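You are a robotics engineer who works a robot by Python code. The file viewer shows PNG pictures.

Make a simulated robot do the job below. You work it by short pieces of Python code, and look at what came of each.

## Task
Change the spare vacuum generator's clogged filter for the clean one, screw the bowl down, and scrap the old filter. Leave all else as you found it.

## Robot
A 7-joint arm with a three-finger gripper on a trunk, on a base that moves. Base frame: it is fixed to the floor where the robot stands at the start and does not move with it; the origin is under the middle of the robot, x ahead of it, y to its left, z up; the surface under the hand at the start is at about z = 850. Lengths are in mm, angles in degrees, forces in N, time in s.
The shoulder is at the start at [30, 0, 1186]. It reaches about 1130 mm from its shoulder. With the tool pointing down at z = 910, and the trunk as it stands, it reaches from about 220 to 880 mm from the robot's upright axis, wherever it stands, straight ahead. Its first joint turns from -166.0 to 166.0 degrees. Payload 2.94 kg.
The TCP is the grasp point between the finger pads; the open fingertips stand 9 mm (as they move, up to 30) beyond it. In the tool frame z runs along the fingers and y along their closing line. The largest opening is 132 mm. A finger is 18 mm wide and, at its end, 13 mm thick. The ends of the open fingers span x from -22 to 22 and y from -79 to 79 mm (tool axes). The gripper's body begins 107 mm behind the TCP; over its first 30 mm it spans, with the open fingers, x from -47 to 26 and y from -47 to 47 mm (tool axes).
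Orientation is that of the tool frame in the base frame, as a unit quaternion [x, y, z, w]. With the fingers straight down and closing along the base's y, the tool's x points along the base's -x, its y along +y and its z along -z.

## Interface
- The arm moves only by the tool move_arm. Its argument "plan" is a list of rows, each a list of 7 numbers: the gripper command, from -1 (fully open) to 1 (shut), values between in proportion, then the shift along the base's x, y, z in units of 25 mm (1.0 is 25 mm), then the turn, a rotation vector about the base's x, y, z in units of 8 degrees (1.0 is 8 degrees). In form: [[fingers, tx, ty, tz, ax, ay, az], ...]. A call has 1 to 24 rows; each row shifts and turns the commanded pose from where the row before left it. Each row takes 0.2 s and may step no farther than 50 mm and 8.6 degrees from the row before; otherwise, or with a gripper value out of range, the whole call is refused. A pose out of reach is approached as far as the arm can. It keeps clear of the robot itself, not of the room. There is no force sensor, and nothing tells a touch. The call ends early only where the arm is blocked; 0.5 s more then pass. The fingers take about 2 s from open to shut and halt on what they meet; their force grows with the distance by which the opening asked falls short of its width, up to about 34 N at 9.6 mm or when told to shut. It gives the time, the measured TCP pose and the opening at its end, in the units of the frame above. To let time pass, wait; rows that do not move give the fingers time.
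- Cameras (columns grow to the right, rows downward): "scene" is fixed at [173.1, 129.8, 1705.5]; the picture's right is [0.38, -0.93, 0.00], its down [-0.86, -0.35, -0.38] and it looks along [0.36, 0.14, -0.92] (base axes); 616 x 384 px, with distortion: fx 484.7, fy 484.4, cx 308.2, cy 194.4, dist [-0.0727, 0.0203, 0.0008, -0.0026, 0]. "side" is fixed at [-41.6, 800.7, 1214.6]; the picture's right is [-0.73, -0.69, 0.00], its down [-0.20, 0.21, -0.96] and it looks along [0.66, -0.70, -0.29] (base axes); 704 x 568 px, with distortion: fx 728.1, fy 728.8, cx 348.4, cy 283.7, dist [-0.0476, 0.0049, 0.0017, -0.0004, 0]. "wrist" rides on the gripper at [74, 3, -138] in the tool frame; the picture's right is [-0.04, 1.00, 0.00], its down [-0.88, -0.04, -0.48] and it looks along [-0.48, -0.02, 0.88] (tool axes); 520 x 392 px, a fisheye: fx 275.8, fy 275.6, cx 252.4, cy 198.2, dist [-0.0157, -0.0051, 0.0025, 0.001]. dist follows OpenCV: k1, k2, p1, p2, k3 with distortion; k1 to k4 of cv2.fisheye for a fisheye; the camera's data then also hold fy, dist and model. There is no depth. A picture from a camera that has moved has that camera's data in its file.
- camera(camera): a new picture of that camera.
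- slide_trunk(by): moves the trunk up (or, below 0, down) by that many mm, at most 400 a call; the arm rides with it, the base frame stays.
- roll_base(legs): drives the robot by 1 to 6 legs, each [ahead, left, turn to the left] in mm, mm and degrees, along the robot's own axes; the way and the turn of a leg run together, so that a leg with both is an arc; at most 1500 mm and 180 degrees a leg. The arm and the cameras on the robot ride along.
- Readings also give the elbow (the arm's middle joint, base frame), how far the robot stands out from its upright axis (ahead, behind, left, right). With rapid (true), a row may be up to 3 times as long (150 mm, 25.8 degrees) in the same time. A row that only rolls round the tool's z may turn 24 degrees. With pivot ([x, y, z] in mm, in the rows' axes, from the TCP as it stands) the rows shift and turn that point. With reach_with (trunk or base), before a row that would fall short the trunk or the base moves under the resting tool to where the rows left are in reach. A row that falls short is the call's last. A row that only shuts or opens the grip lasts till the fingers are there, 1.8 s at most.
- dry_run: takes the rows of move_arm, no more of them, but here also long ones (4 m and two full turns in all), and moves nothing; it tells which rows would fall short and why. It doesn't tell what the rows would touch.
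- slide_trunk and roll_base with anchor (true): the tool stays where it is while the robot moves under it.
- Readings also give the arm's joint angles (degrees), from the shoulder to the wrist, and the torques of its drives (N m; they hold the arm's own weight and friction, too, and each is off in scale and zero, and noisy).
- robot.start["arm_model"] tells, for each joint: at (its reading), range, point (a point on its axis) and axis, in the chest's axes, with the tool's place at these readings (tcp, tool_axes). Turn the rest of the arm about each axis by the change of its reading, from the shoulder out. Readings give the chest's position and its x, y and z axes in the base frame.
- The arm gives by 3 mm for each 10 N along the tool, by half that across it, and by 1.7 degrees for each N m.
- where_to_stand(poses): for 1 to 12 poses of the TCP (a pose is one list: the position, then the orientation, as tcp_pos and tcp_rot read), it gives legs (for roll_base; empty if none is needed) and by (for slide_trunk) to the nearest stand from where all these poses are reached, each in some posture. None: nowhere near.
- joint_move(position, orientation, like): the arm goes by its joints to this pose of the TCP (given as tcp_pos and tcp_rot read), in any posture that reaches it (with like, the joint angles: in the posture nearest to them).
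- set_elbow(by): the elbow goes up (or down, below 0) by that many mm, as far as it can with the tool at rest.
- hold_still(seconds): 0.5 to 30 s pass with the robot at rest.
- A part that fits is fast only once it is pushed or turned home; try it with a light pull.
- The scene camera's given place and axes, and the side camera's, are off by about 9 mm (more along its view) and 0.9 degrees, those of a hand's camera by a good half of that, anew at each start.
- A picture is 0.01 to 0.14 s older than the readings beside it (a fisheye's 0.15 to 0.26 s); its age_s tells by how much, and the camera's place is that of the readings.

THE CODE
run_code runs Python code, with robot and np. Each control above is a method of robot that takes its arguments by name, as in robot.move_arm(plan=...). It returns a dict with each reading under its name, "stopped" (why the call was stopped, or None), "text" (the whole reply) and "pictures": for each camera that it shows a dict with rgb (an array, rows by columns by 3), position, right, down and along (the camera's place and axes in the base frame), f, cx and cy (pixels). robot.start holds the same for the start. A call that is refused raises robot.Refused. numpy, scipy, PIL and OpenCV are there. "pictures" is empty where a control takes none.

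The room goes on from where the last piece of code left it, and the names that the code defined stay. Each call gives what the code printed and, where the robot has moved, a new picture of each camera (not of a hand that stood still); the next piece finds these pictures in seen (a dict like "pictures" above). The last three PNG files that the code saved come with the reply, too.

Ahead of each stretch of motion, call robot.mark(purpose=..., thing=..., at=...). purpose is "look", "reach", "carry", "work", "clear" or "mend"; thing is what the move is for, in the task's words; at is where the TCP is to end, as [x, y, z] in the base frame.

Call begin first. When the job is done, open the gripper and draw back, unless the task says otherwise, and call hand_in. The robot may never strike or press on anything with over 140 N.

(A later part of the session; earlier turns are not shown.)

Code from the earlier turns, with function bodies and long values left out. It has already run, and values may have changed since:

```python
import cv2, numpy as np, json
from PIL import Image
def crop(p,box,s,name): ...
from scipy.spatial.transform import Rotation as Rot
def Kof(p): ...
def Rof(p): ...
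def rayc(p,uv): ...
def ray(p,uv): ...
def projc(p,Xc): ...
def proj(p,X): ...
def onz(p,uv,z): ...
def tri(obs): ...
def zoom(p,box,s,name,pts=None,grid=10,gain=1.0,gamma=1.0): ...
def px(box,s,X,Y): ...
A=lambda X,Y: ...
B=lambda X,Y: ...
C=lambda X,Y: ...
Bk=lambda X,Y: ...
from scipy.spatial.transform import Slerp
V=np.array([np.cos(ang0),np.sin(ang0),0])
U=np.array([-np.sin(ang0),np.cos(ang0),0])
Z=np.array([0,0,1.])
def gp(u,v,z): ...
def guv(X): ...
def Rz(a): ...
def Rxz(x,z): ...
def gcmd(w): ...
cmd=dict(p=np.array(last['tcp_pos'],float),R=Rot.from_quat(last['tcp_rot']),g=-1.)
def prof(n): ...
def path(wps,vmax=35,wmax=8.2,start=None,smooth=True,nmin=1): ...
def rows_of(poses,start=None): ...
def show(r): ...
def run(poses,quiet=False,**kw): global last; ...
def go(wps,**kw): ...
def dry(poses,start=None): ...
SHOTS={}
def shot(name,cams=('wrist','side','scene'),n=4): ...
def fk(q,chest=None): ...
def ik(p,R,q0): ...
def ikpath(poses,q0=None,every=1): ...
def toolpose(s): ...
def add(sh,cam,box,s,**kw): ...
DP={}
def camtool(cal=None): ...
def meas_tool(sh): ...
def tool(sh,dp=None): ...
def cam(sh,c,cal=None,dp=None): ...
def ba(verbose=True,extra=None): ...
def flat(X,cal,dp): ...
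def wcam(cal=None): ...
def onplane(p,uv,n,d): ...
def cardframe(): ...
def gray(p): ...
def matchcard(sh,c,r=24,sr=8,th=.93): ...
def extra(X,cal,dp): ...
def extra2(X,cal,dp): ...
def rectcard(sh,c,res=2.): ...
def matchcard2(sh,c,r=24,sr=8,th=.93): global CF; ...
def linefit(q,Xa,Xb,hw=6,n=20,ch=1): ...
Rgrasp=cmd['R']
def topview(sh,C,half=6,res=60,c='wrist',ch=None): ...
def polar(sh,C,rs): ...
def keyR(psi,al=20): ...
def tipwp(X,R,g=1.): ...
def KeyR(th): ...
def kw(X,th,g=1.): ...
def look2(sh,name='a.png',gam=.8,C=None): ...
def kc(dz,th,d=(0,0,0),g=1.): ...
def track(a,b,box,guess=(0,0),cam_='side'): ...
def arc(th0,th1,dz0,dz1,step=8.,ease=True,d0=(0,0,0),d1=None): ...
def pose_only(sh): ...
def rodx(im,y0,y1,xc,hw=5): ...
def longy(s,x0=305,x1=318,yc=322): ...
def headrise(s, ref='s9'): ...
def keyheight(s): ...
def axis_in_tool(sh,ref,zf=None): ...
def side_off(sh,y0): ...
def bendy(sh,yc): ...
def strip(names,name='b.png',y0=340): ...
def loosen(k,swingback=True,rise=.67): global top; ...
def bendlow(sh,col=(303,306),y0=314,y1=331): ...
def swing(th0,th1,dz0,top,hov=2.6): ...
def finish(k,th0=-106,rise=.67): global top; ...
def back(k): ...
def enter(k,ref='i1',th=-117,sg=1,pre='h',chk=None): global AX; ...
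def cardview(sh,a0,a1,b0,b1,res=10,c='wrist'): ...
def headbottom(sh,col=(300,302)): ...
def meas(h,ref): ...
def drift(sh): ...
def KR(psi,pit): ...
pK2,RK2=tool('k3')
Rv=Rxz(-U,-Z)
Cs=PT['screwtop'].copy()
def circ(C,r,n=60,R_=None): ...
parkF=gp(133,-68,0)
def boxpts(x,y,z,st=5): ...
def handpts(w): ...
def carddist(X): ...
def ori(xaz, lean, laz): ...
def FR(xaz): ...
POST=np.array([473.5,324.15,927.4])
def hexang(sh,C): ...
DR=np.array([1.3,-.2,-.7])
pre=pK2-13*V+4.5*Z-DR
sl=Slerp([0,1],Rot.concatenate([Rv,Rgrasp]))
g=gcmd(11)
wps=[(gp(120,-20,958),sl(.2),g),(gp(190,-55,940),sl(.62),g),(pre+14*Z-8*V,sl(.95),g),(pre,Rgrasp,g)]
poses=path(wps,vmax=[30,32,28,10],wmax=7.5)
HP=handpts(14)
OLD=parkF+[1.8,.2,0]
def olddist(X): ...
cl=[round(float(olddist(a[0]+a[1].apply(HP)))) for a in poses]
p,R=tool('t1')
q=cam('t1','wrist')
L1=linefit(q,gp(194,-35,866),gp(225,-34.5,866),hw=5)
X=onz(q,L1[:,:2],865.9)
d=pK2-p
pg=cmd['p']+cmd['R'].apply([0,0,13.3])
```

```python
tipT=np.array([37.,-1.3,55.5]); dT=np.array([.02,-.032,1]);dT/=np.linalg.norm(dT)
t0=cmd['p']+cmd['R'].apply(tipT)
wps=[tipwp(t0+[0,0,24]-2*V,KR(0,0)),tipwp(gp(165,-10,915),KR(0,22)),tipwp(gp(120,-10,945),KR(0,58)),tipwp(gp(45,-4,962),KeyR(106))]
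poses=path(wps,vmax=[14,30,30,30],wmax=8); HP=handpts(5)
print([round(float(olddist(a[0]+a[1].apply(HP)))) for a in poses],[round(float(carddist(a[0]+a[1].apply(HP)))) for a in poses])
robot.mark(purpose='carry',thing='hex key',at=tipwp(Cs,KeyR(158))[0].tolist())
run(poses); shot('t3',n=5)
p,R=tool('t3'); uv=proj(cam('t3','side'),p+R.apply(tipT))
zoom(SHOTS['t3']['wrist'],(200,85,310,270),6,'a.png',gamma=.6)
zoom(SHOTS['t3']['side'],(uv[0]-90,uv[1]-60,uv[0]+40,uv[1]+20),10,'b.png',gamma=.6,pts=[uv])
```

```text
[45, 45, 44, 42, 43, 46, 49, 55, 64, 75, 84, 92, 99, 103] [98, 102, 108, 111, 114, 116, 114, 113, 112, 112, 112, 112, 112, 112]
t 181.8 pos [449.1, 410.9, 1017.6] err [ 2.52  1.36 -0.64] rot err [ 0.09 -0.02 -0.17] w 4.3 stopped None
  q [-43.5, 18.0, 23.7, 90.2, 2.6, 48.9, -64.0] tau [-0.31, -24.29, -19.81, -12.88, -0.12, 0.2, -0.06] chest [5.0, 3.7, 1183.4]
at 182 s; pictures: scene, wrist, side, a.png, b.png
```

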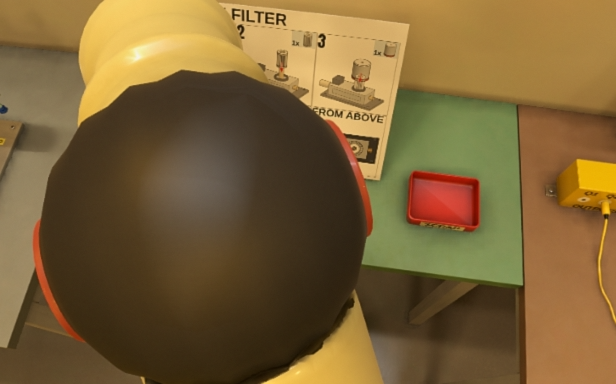

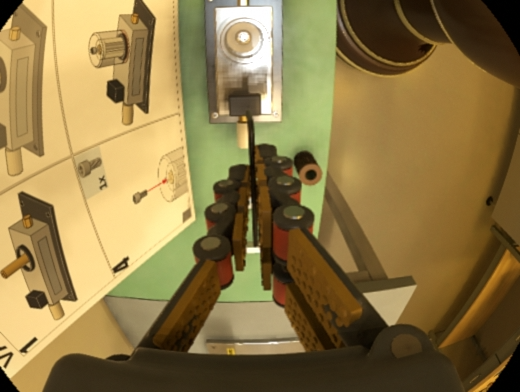

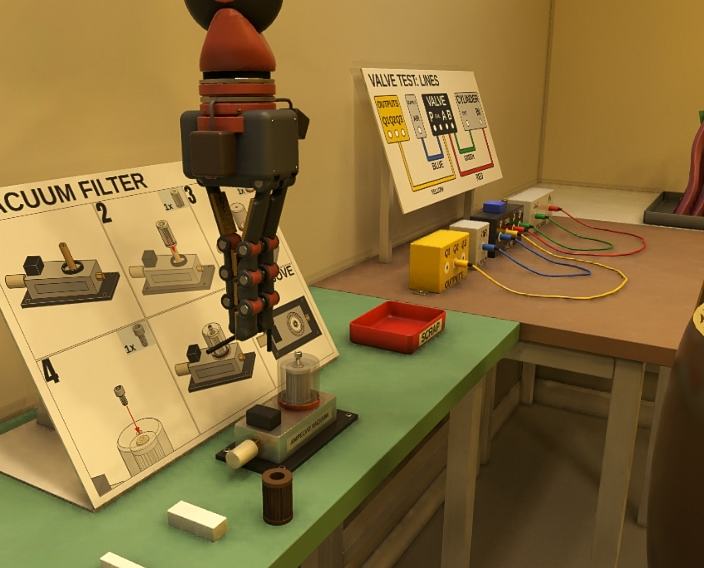

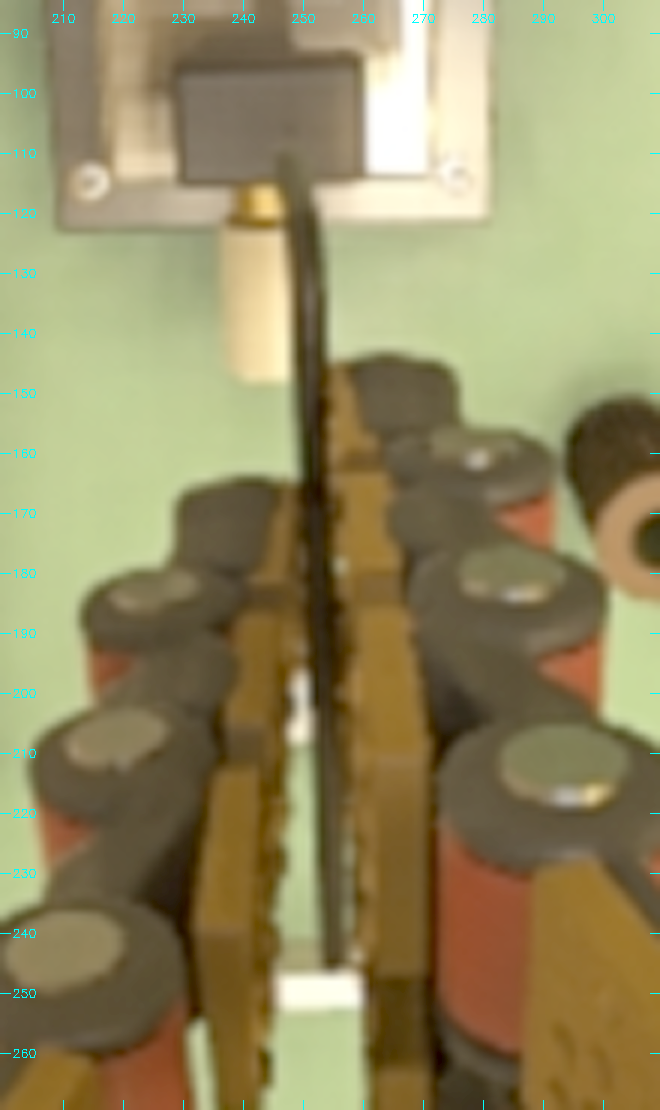

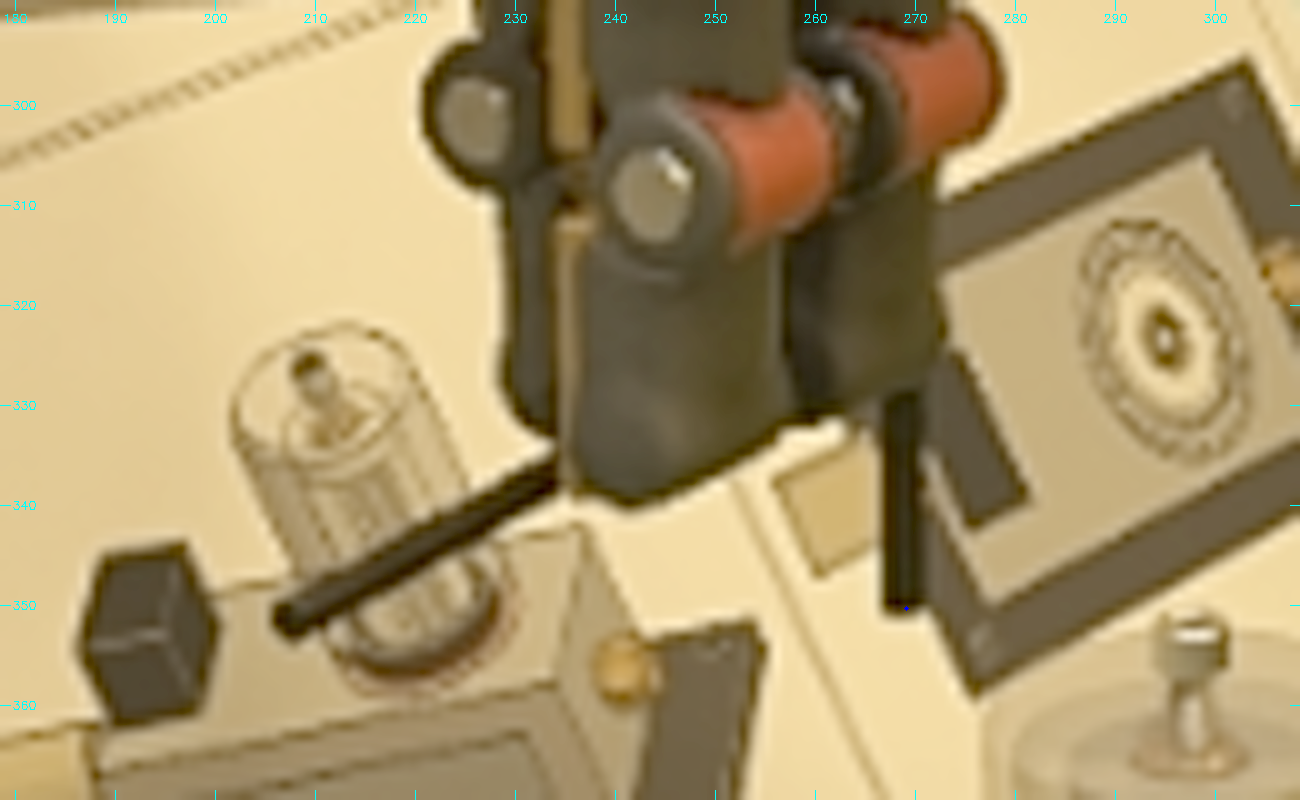

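```python
add('t3','wrist',(200,85),6,b_bl=(92,181),b_fl=(455,175),pl_bl=(56,232),pl_fl=(492,221)); print(matchcard2('t3','wrist'),pose_only('t3'))
p,R=tool('t3');q=cam('t3','wrist');qs=cam('t3','side')
T,r1=tri([(q,(248.3,112.9)),(qs,(268.85,350.3))]); E,r2=tri([(q,(255.2,246.2)),(qs,(207.2,351.7))])
T=R.inv().apply(T-p);E=R.inv().apply(E-p); print(T,r1,E,r2,np.linalg.norm(T-E),np.hypot(94.3,33.3))
print('pitch',np.degrees(np.arctan2(33.3,94.3)-np.arctan2(T[2]-E[2],T[0]-E[0])), drift('t3')[0],drift('t3')[1].as_rotvec(degrees=True))
g=gray(SHOTS['t3']['wrist']); print(rodx(g,122,125,249.5,6),rodx(g,132,138,250.5,6))
Image.fromarray(np.hstack([zoom(SHOTS['t3']['wrist'],(238,102,260,124),20,None,grid=5,gamma=.5),zoom(SHOTS['t3']['wrist'],(244,236,266,258),20,None,grid=5,gamma=.7)])).save('a.png')
```

```text
8 (12, np.float64(0.16855030371957921), array([0.21, 0.28, 0.22]))
[36.62 -1.46 54.33] [0.45, 0.45] [-57.08  -0.11  25.91] [0.61, 0.61] 97.91555110454448 100.00689976196642
pitch 2.5777032140691984 [ 1.39  1.49 -0.86] [ 0.36  0.01 -0.33]
[250.13   6.1 ] [251.04   6.25]
at 182 s; pictures: a.png
```

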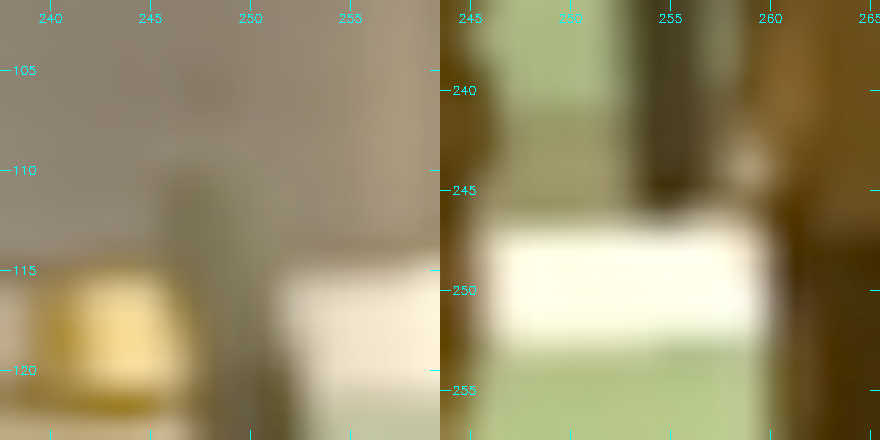

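```python
tipT=np.array([37.2,-1.6,54.5]); dT=np.array([.043,-.04,1]);dT/=np.linalg.norm(dT)
top=3.1
AX=np.array([POST[0],POST[1],Cs[2]])-np.array([1.3,.6,-.8])
go([kc(top+14,135,12*U),kc(top+8,154),kc(top+4,158.5)],vmax=[16,8,3],wmax=8)
shot('u0',n=6); look2('u0')
s='u0';print(matchcard2(s,'wrist')); 
try: print(pose_only(s))
except Exception as ex: print(ex)
p,R=tool(s); print('tip-screw',p+R.apply(tipT)-Cs,proj(wcam(),[tipT,tipT+4*dT]))
```

```text
t 184.3 pos [442.6, 336.3, 1001.6] err [ 2.59 -0.55 -0.01] rot err [-0.09  0.38 -0.23] w 4.3 stopped None
  q [-38.7, 13.5, 26.8, 96.3, 1.5, 46.6, -120.6] tau [0.38, -21.92, -18.73, -12.48, -0.14, 0.31, -0.07] chest [5.0, 3.3, 1183.4]
3
(3, np.float64(0.2226315166018444), array([0.37, 0.43, 0.47]))
tip-screw [ 0.72 -1.23  8.22] [[248.6  111.69]
 [248.45 110.41]]
at 184 s; pictures: scene, wrist, side, a.png
```

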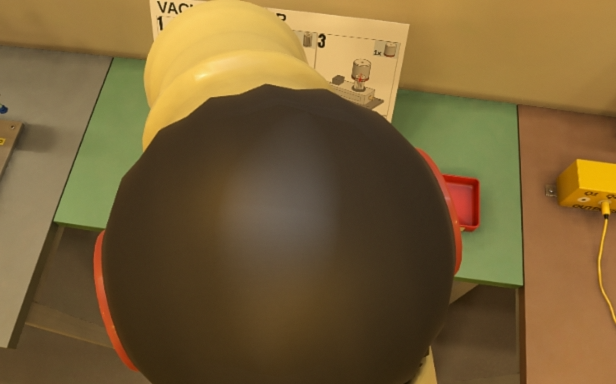

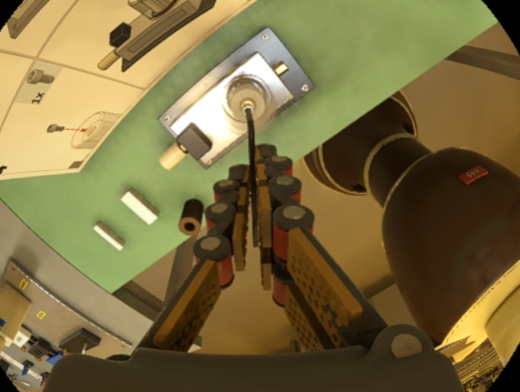

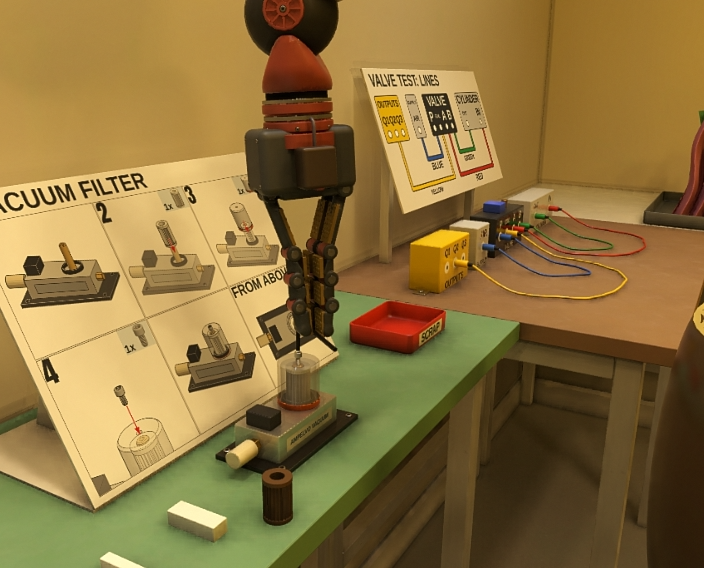

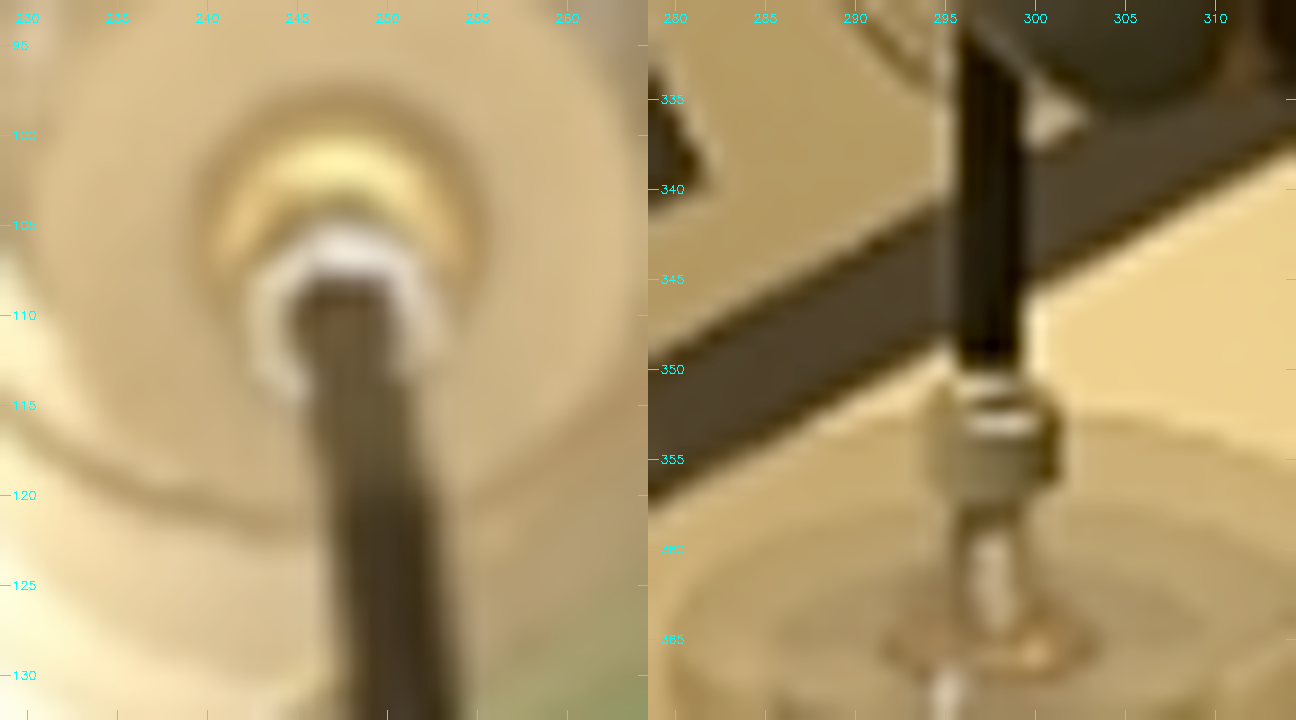

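```python
AX=AX+cmd['R'].apply([.3,0,0])*[1,1,0]+[0,0,1.1]
robot.mark(purpose='work',thing='bowl screw (screw down with hex key)',at=kc(top-3,158.5)[0].tolist())
run([kc(top+1.7,158.5),kc(top+.3,158.5),kc(top-1.2,158.5),kc(top-2.8,158)]); shot('u1',n=6); look2('u1')
print(track('u0','u1',(288,245,335,305),(0,5.3)), proj(qs,cmd['p']-5.7*Z)-proj(qs,cmd['p']))
Image.fromarray(np.hstack([zoom(SHOTS[s]['side'],(278,300,348,370),10,None,gamma=.6) for s in ('u0','u1')])).save('b.png')
```

```text
t 185.4 pos [442.2, 337.3, 996.7] err [1.79 0.28 0.79] rot err [-0.15  0.15 -0.31] w 4.3 stopped None
  q [-38.7, 13.9, 27.0, 96.3, 1.5, 46.1, -120.2] tau [1.05, -22.02, -17.92, -11.3, -0.08, 0.14, 0.02] chest [4.9, 3.4, 1183.4]
(array([-0.2 ,  4.93]), np.float64(5.8)) [0.03 5.58]
at 185 s; pictures: scene, wrist, side, a.png, b.png
```

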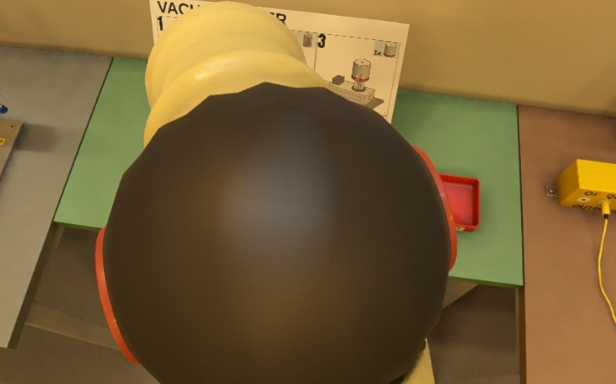

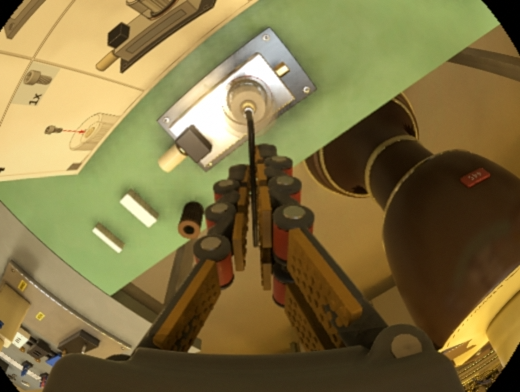

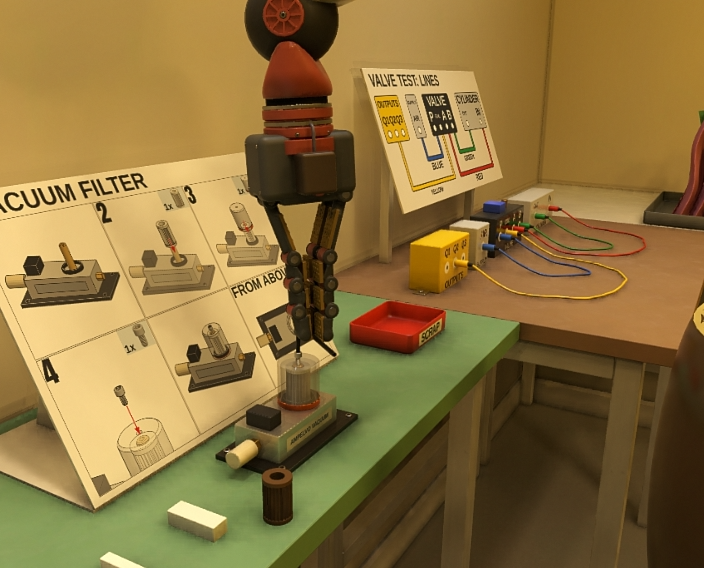

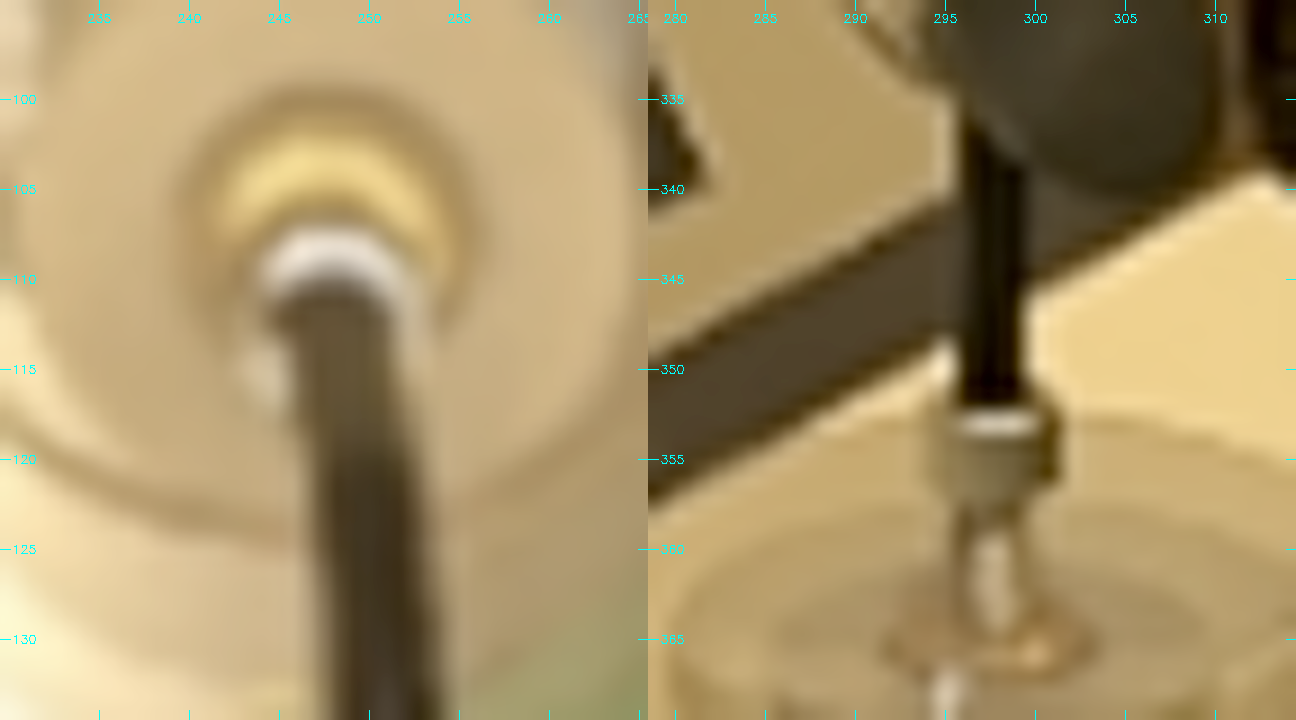

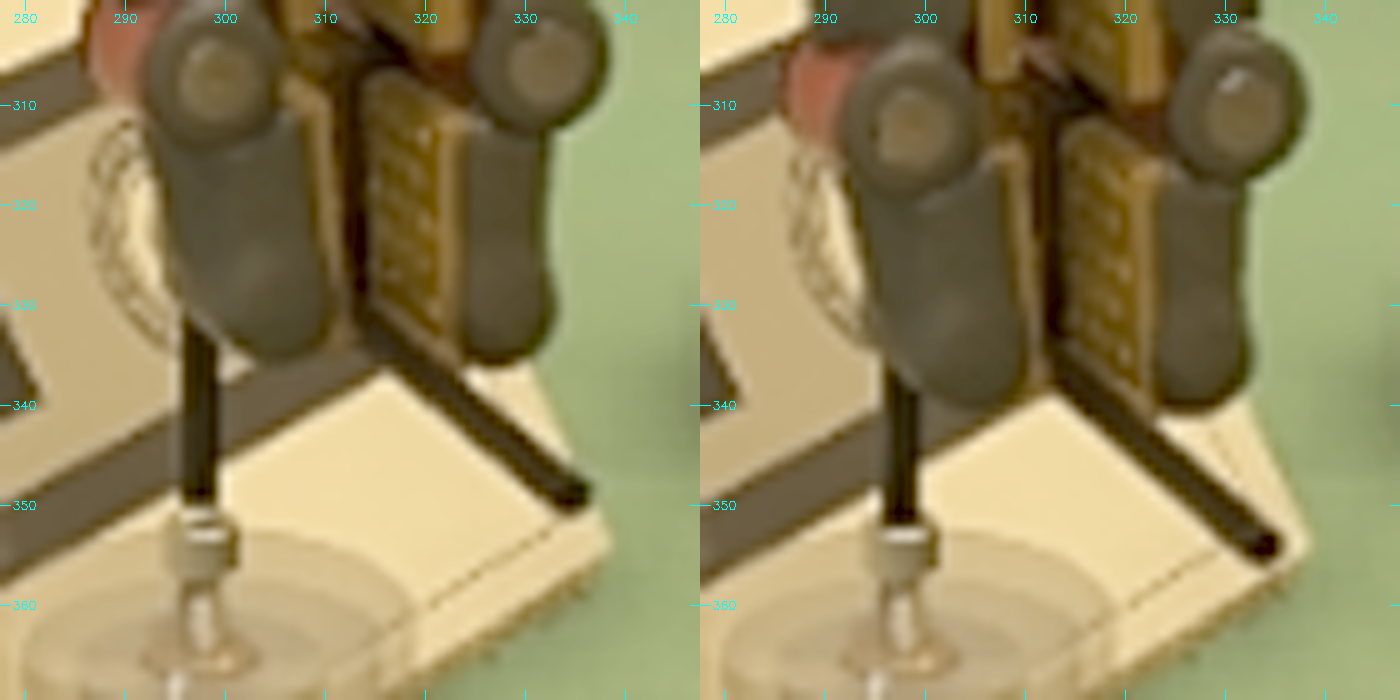

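```python
run([kc(top-3.4,156)]+arc(156,-124,top-3.6,top-4.2,step=8.3)); shot('v1',n=6); look2('v1')
for s in ('s8','e3','e4','e5','u1','v1'): print(s,headbottom(s))
strip(['s8','e3','e4','u1','v1'])
```

```text
t 193.6 pos [453.4, 296.1, 994.8] err [0.88 1.21 0.29] rot err [-0.31  0.25 -0.88] w 4.3 stopped None
  q [-36.4, 10.4, 29.4, 98.9, -4.4, 43.1, 164.4] tau [0.74, -22.09, -18.5, -12.44, -0.02, -0.52, -0.08] chest [4.4, 3.6, 1181.2]
s8 [205, 203, 203, 206, 176, 165, 125, 95, 80, 60, 61, 65, 108]
e3 [209, 208, 209, 211, 147, 103, 77, 62, 63, 61, 98, 142, 139]
e4 [209, 208, 211, 174, 98, 78, 63, 59, 58, 80, 140, 139, 138]
e5 [208, 208, 208, 158, 105, 83, 78, 79, 86, 134, 152, 146, 142]
u1 [199, 200, 198, 142, 97, 90, 58, 60, 61, 121, 144, 142, 135]
v1 [201, 201, 203, 170, 100, 67, 72, 61, 62, 83, 141, 151, 139]
at 194 s; pictures: scene, wrist, side, a.png, b.png
```

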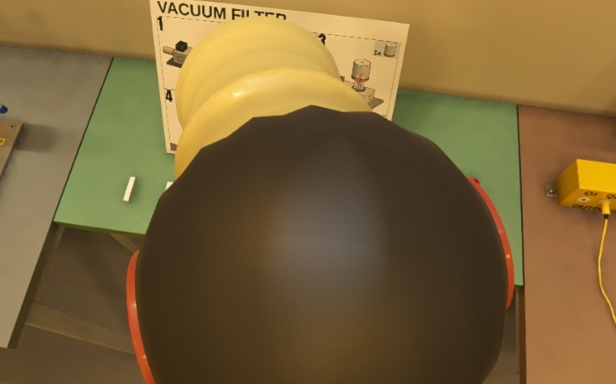

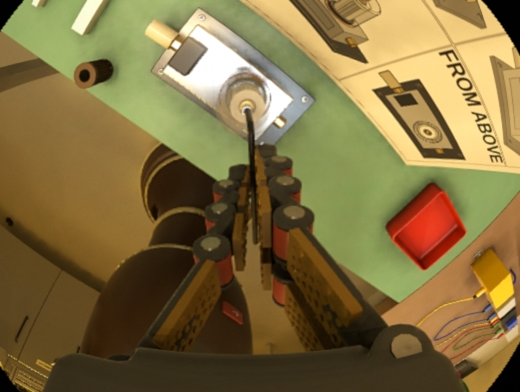

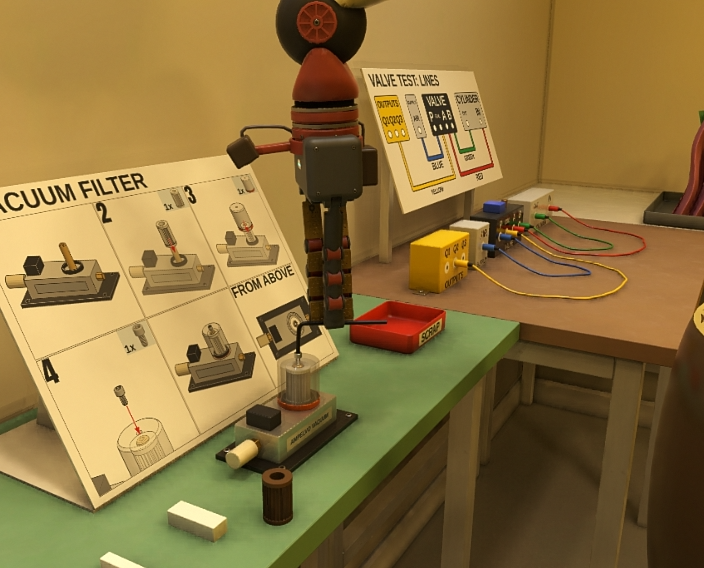

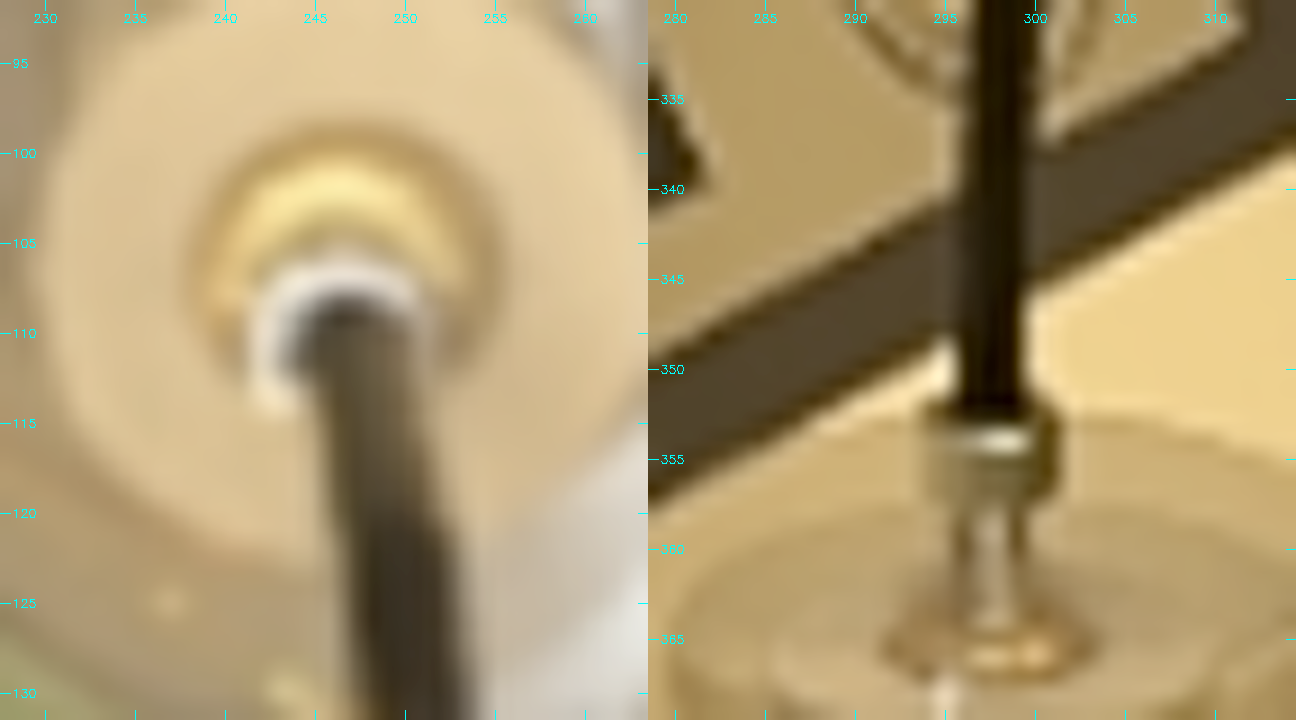

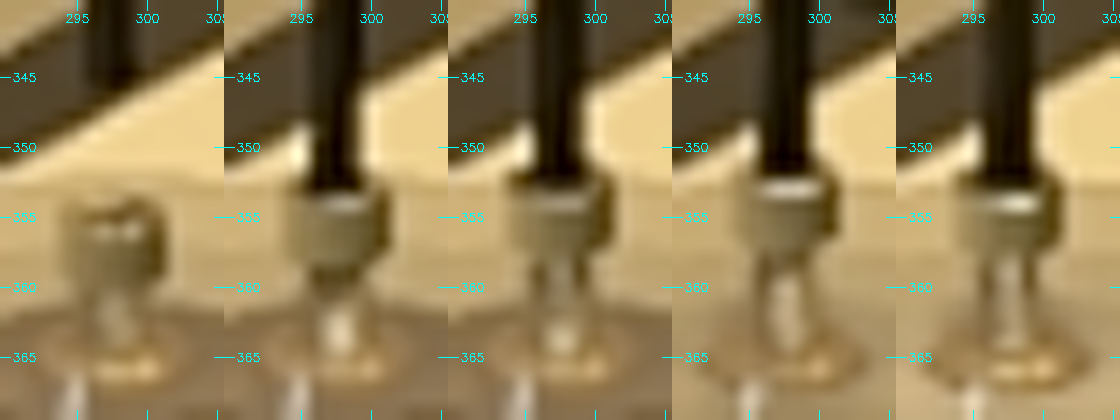

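```python
s='v1';print(matchcard2(s,'wrist'),pose_only(s),DP[s]); p,R=tool(s);qs=cam(s,'side');w=wcam()
zoom(SHOTS[s]['side'],(285,295,395,365),13,'a.png',gamma=.6,grid=5)
g=gray(SHOTS[s]['side']); n=R.apply([0,1,0])
for x in (352,360,370,380):
    y=rodx(g.T,x,x+3,323,5)[0]; print('long',x+1,y,R.inv().apply(onplane(qs,(x+1,y),n,n@p-.3)-p))
for y in (332,336,348):
    x=rodx(g,y,y+2,298,4)[0]; print('short',x,y+.5,R.inv().apply(onplane(qs,(x,y+.5),n,n@p-1.5)-p))
print('screw in tool',R.inv().apply(np.array([POST[0],POST[1],Cs[2]+2.45])-p),onplane(w,(246.4,110.6),[0,0,1],51))
print(drift(s)[0],drift(s)[1].as_rotvec(degrees=True))
```

```text
6 (6, np.float64(0.10330697374858949), array([0.36, 0.53, 0.39])) [ 0.7   1.02 -0.14 -0.05  0.02  0.48]
long 353 322.4436080157757 [-22.96  -0.3   27.06]
long 361 322.89705815911293 [-31.47  -0.3   28.57]
long 371 322.78199994564056 [-42.19  -0.3   29.7 ]
long 381 322.56686809659004 [-52.99  -0.3   30.73]
short 298.33026617765427 332.5 [34.87 -1.5  30.9 ]
short 297.9594418518245 336.5 [35.48 -1.5  35.27]
short 297.590197250247 348.5 [36.58 -1.5  48.56]
screw in tool [37.01 -2.64 52.82] [38.72 -2.97 51.  ]
[2.06 0.62 0.25] [-0.32  0.26 -0.37]
at 194 s; pictures: a.png
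```

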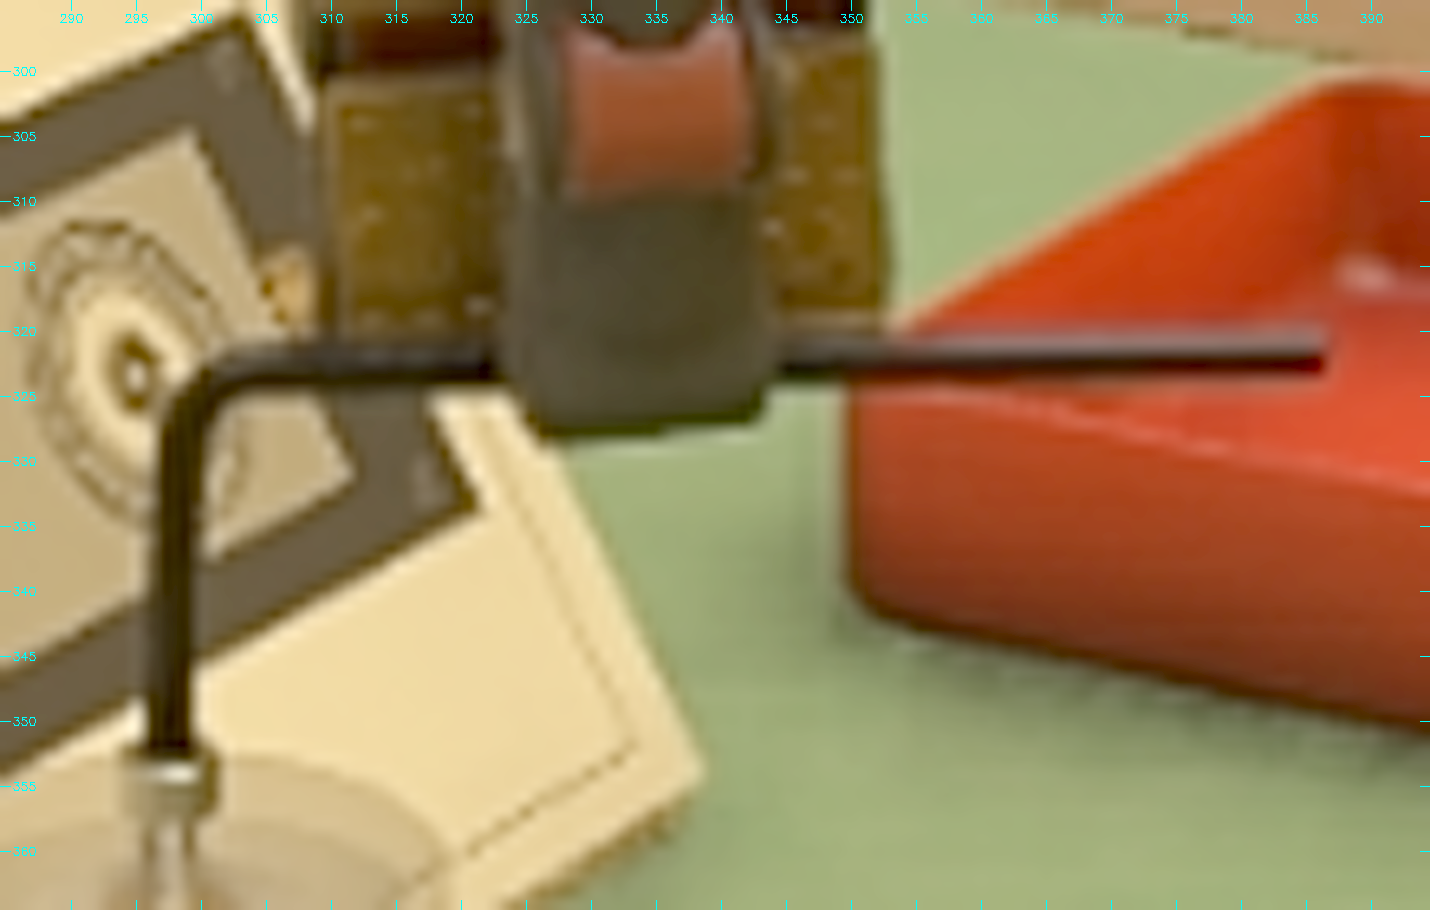

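```python
robot.mark(purpose='mend',thing='hex key (level it in the grip)',at=cmd['p'].tolist())
b=cmd['p'].copy(); xd=cmd['R'].apply([1,0,0])*[1,1,0]; yd=cmd['R'].apply([0,1,0])*[1,1,0]; Rn_=cmd['R']
run([(b+1.0*xd+.7*Z-.3*yd,Rn_,1.),(b+2.0*xd+1.3*Z-.5*yd,Rn_,1.),(b+3.0*xd+1.9*Z-.6*yd,Rn_,1.),(b+3.3*xd+2.2*Z-.6*yd,Rn_,1.)])
s='v1b';shot(s,n=6)
def keyfit(s,show_=True):
    print(matchcard2(s,'wrist'),pose_only(s)); p,R=tool(s);qs=cam(s,'side');g=gray(SHOTS[s]['side']); n=R.apply([0,1,0])
    yl=proj(qs,p+R.apply([-40,0,27]))[1]; L=[]
    for x in (358,364,370,376):
        y=rodx(g.T,x,x+3,yl,5)[0]; L.append(R.inv().apply(onplane(qs,(x+1,y),n,n@p-.3)-p))
    L=np.array(L); c=np.polyfit(L[:,0],L[:,2],1); print('long arm z at x=0',round(c[1],2),'pitch',round(-np.degrees(np.arctan(c[0])),2),'z at -40',round(np.polyval(c,-40),2))
    for y in (331,348):
        x=rodx(g,y,y+2,298,4)[0]; print('short',round(x,2),y+.5,R.inv().apply(onplane(qs,(x,y+.5),n,n@p-1.5)-p))
    print('bendlow',bendlow(s))
keyfit('v1');keyfit(s)
Image.fromarray(np.vstack([zoom(SHOTS[k]['side'],(285,305,395,362),10,None,gamma=.6,grid=5) for k in ('v1',s)])).save('b.png'); look2(s)
```

```text
t 194.5 pos [454.5, 295.8, 997.8] err [ 0.63 -2.16  1.09] rot err [-0.57  0.5  -0.89] w 4.3 stopped None
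  q [-36.5, 10.7, 29.2, 98.4, -4.5, 43.9, 164.5] tau [-0.86, -22.43, -20.16, -13.34, 0.08, -1.18, -0.13] chest [4.2, 3.1, 1181.2]
12 (12, np.float64(0.0792283198810357), array([0.27, 0.29, 0.35]))
long arm z at x=0 21.11 pitch 11.26 z at -40 29.07
short 298.34 331.5 [35.33 -1.5  29.8 ]
short 297.59 348.5 [37.11 -1.5  48.55]
bendlow 325.12365301698446
12 (12, np.float64(0.08007880306575137), array([0.27, 0.26, 0.39]))
long arm z at x=0 22.28 pitch 7.74 z at -40 27.71
short 297.53 331.5 [35.76 -1.5  30.64]
short 297.5 348.5 [36.95 -1.5  49.42]
bendlow 324.6983246207237
at 195 s; pictures: scene, wrist, side, b.png, a.png
```

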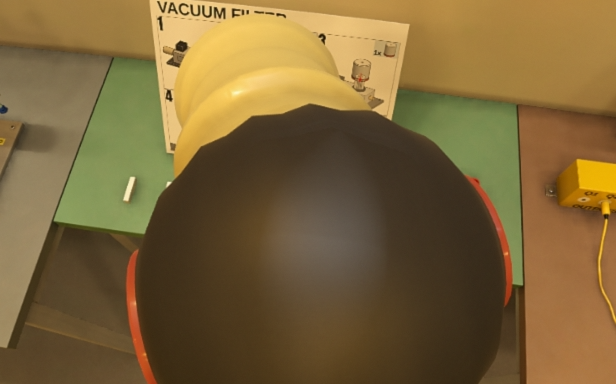

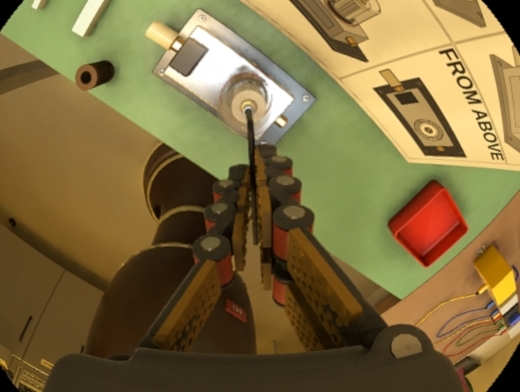

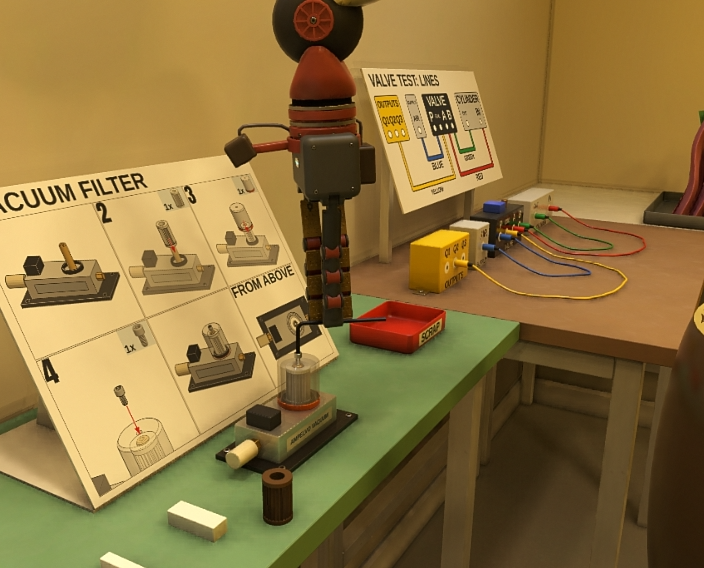

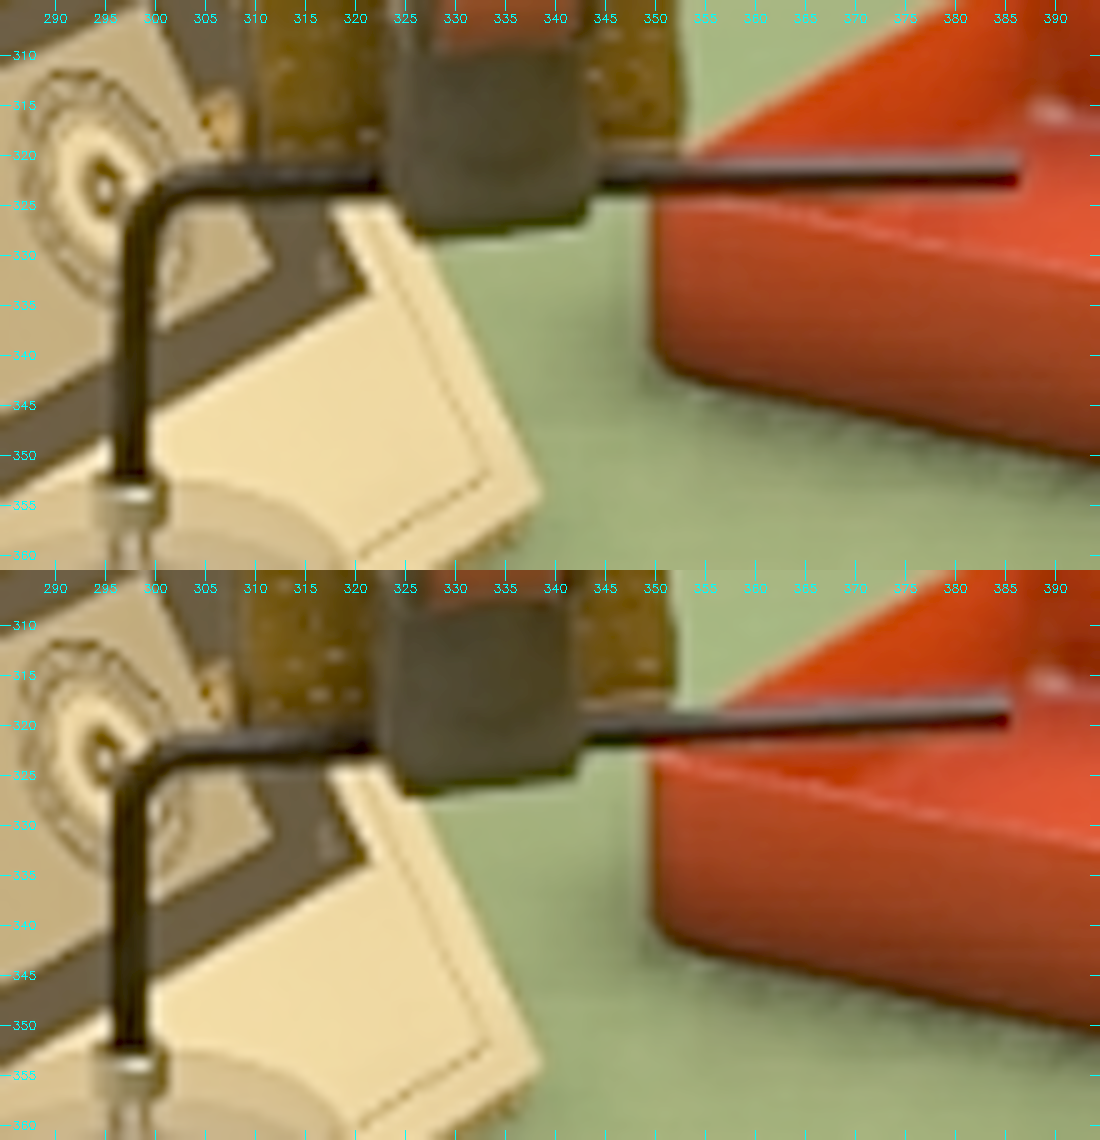

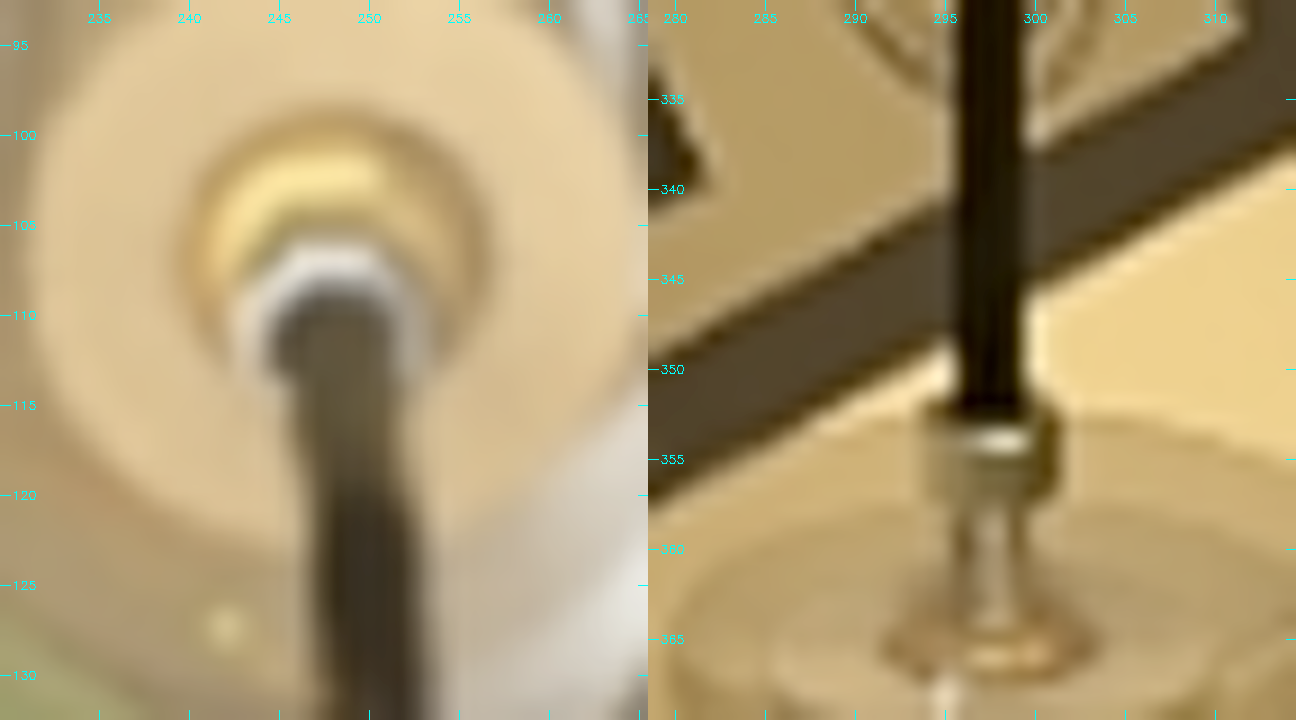

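```python
b=cmd['p'].copy()
run([(b+.9*xd+.4*Z,Rn_,1.),(b+1.7*xd+.9*Z,Rn_,1.),(b+.6*xd+1.2*Z,Rn_,1.),(b-.3*xd+2.8*Z,Rn_,1.),(b-.5*xd+6*Z,Rn_,1.)])
s='v1c';shot(s,n=6); print(matchcard2(s,'wrist'),pose_only(s))
Image.fromarray(np.vstack([zoom(SHOTS[k]['side'],(285,300,395,362),10,None,gamma=.6,grid=5) for k in ('v1b',s)])).save('b.png'); look2(s)
```

```text
t 196.0 pos [455.0, 297.6, 1004.7] err [1.41 0.05 1.99] rot err [-0.05  0.01 -0.71] w 4.3 stopped None
  q [-36.5, 10.0, 28.9, 98.6, -4.3, 44.0, 164.3] tau [1.47, -20.65, -17.91, -11.97, -0.09, 0.0, -0.12] chest [4.2, 3.5, 1181.2]
12 (12, np.float64(0.09653945871268861), array([0.29, 0.27, 0.47]))
at 196 s; pictures: scene, wrist, side, b.png, a.png
```

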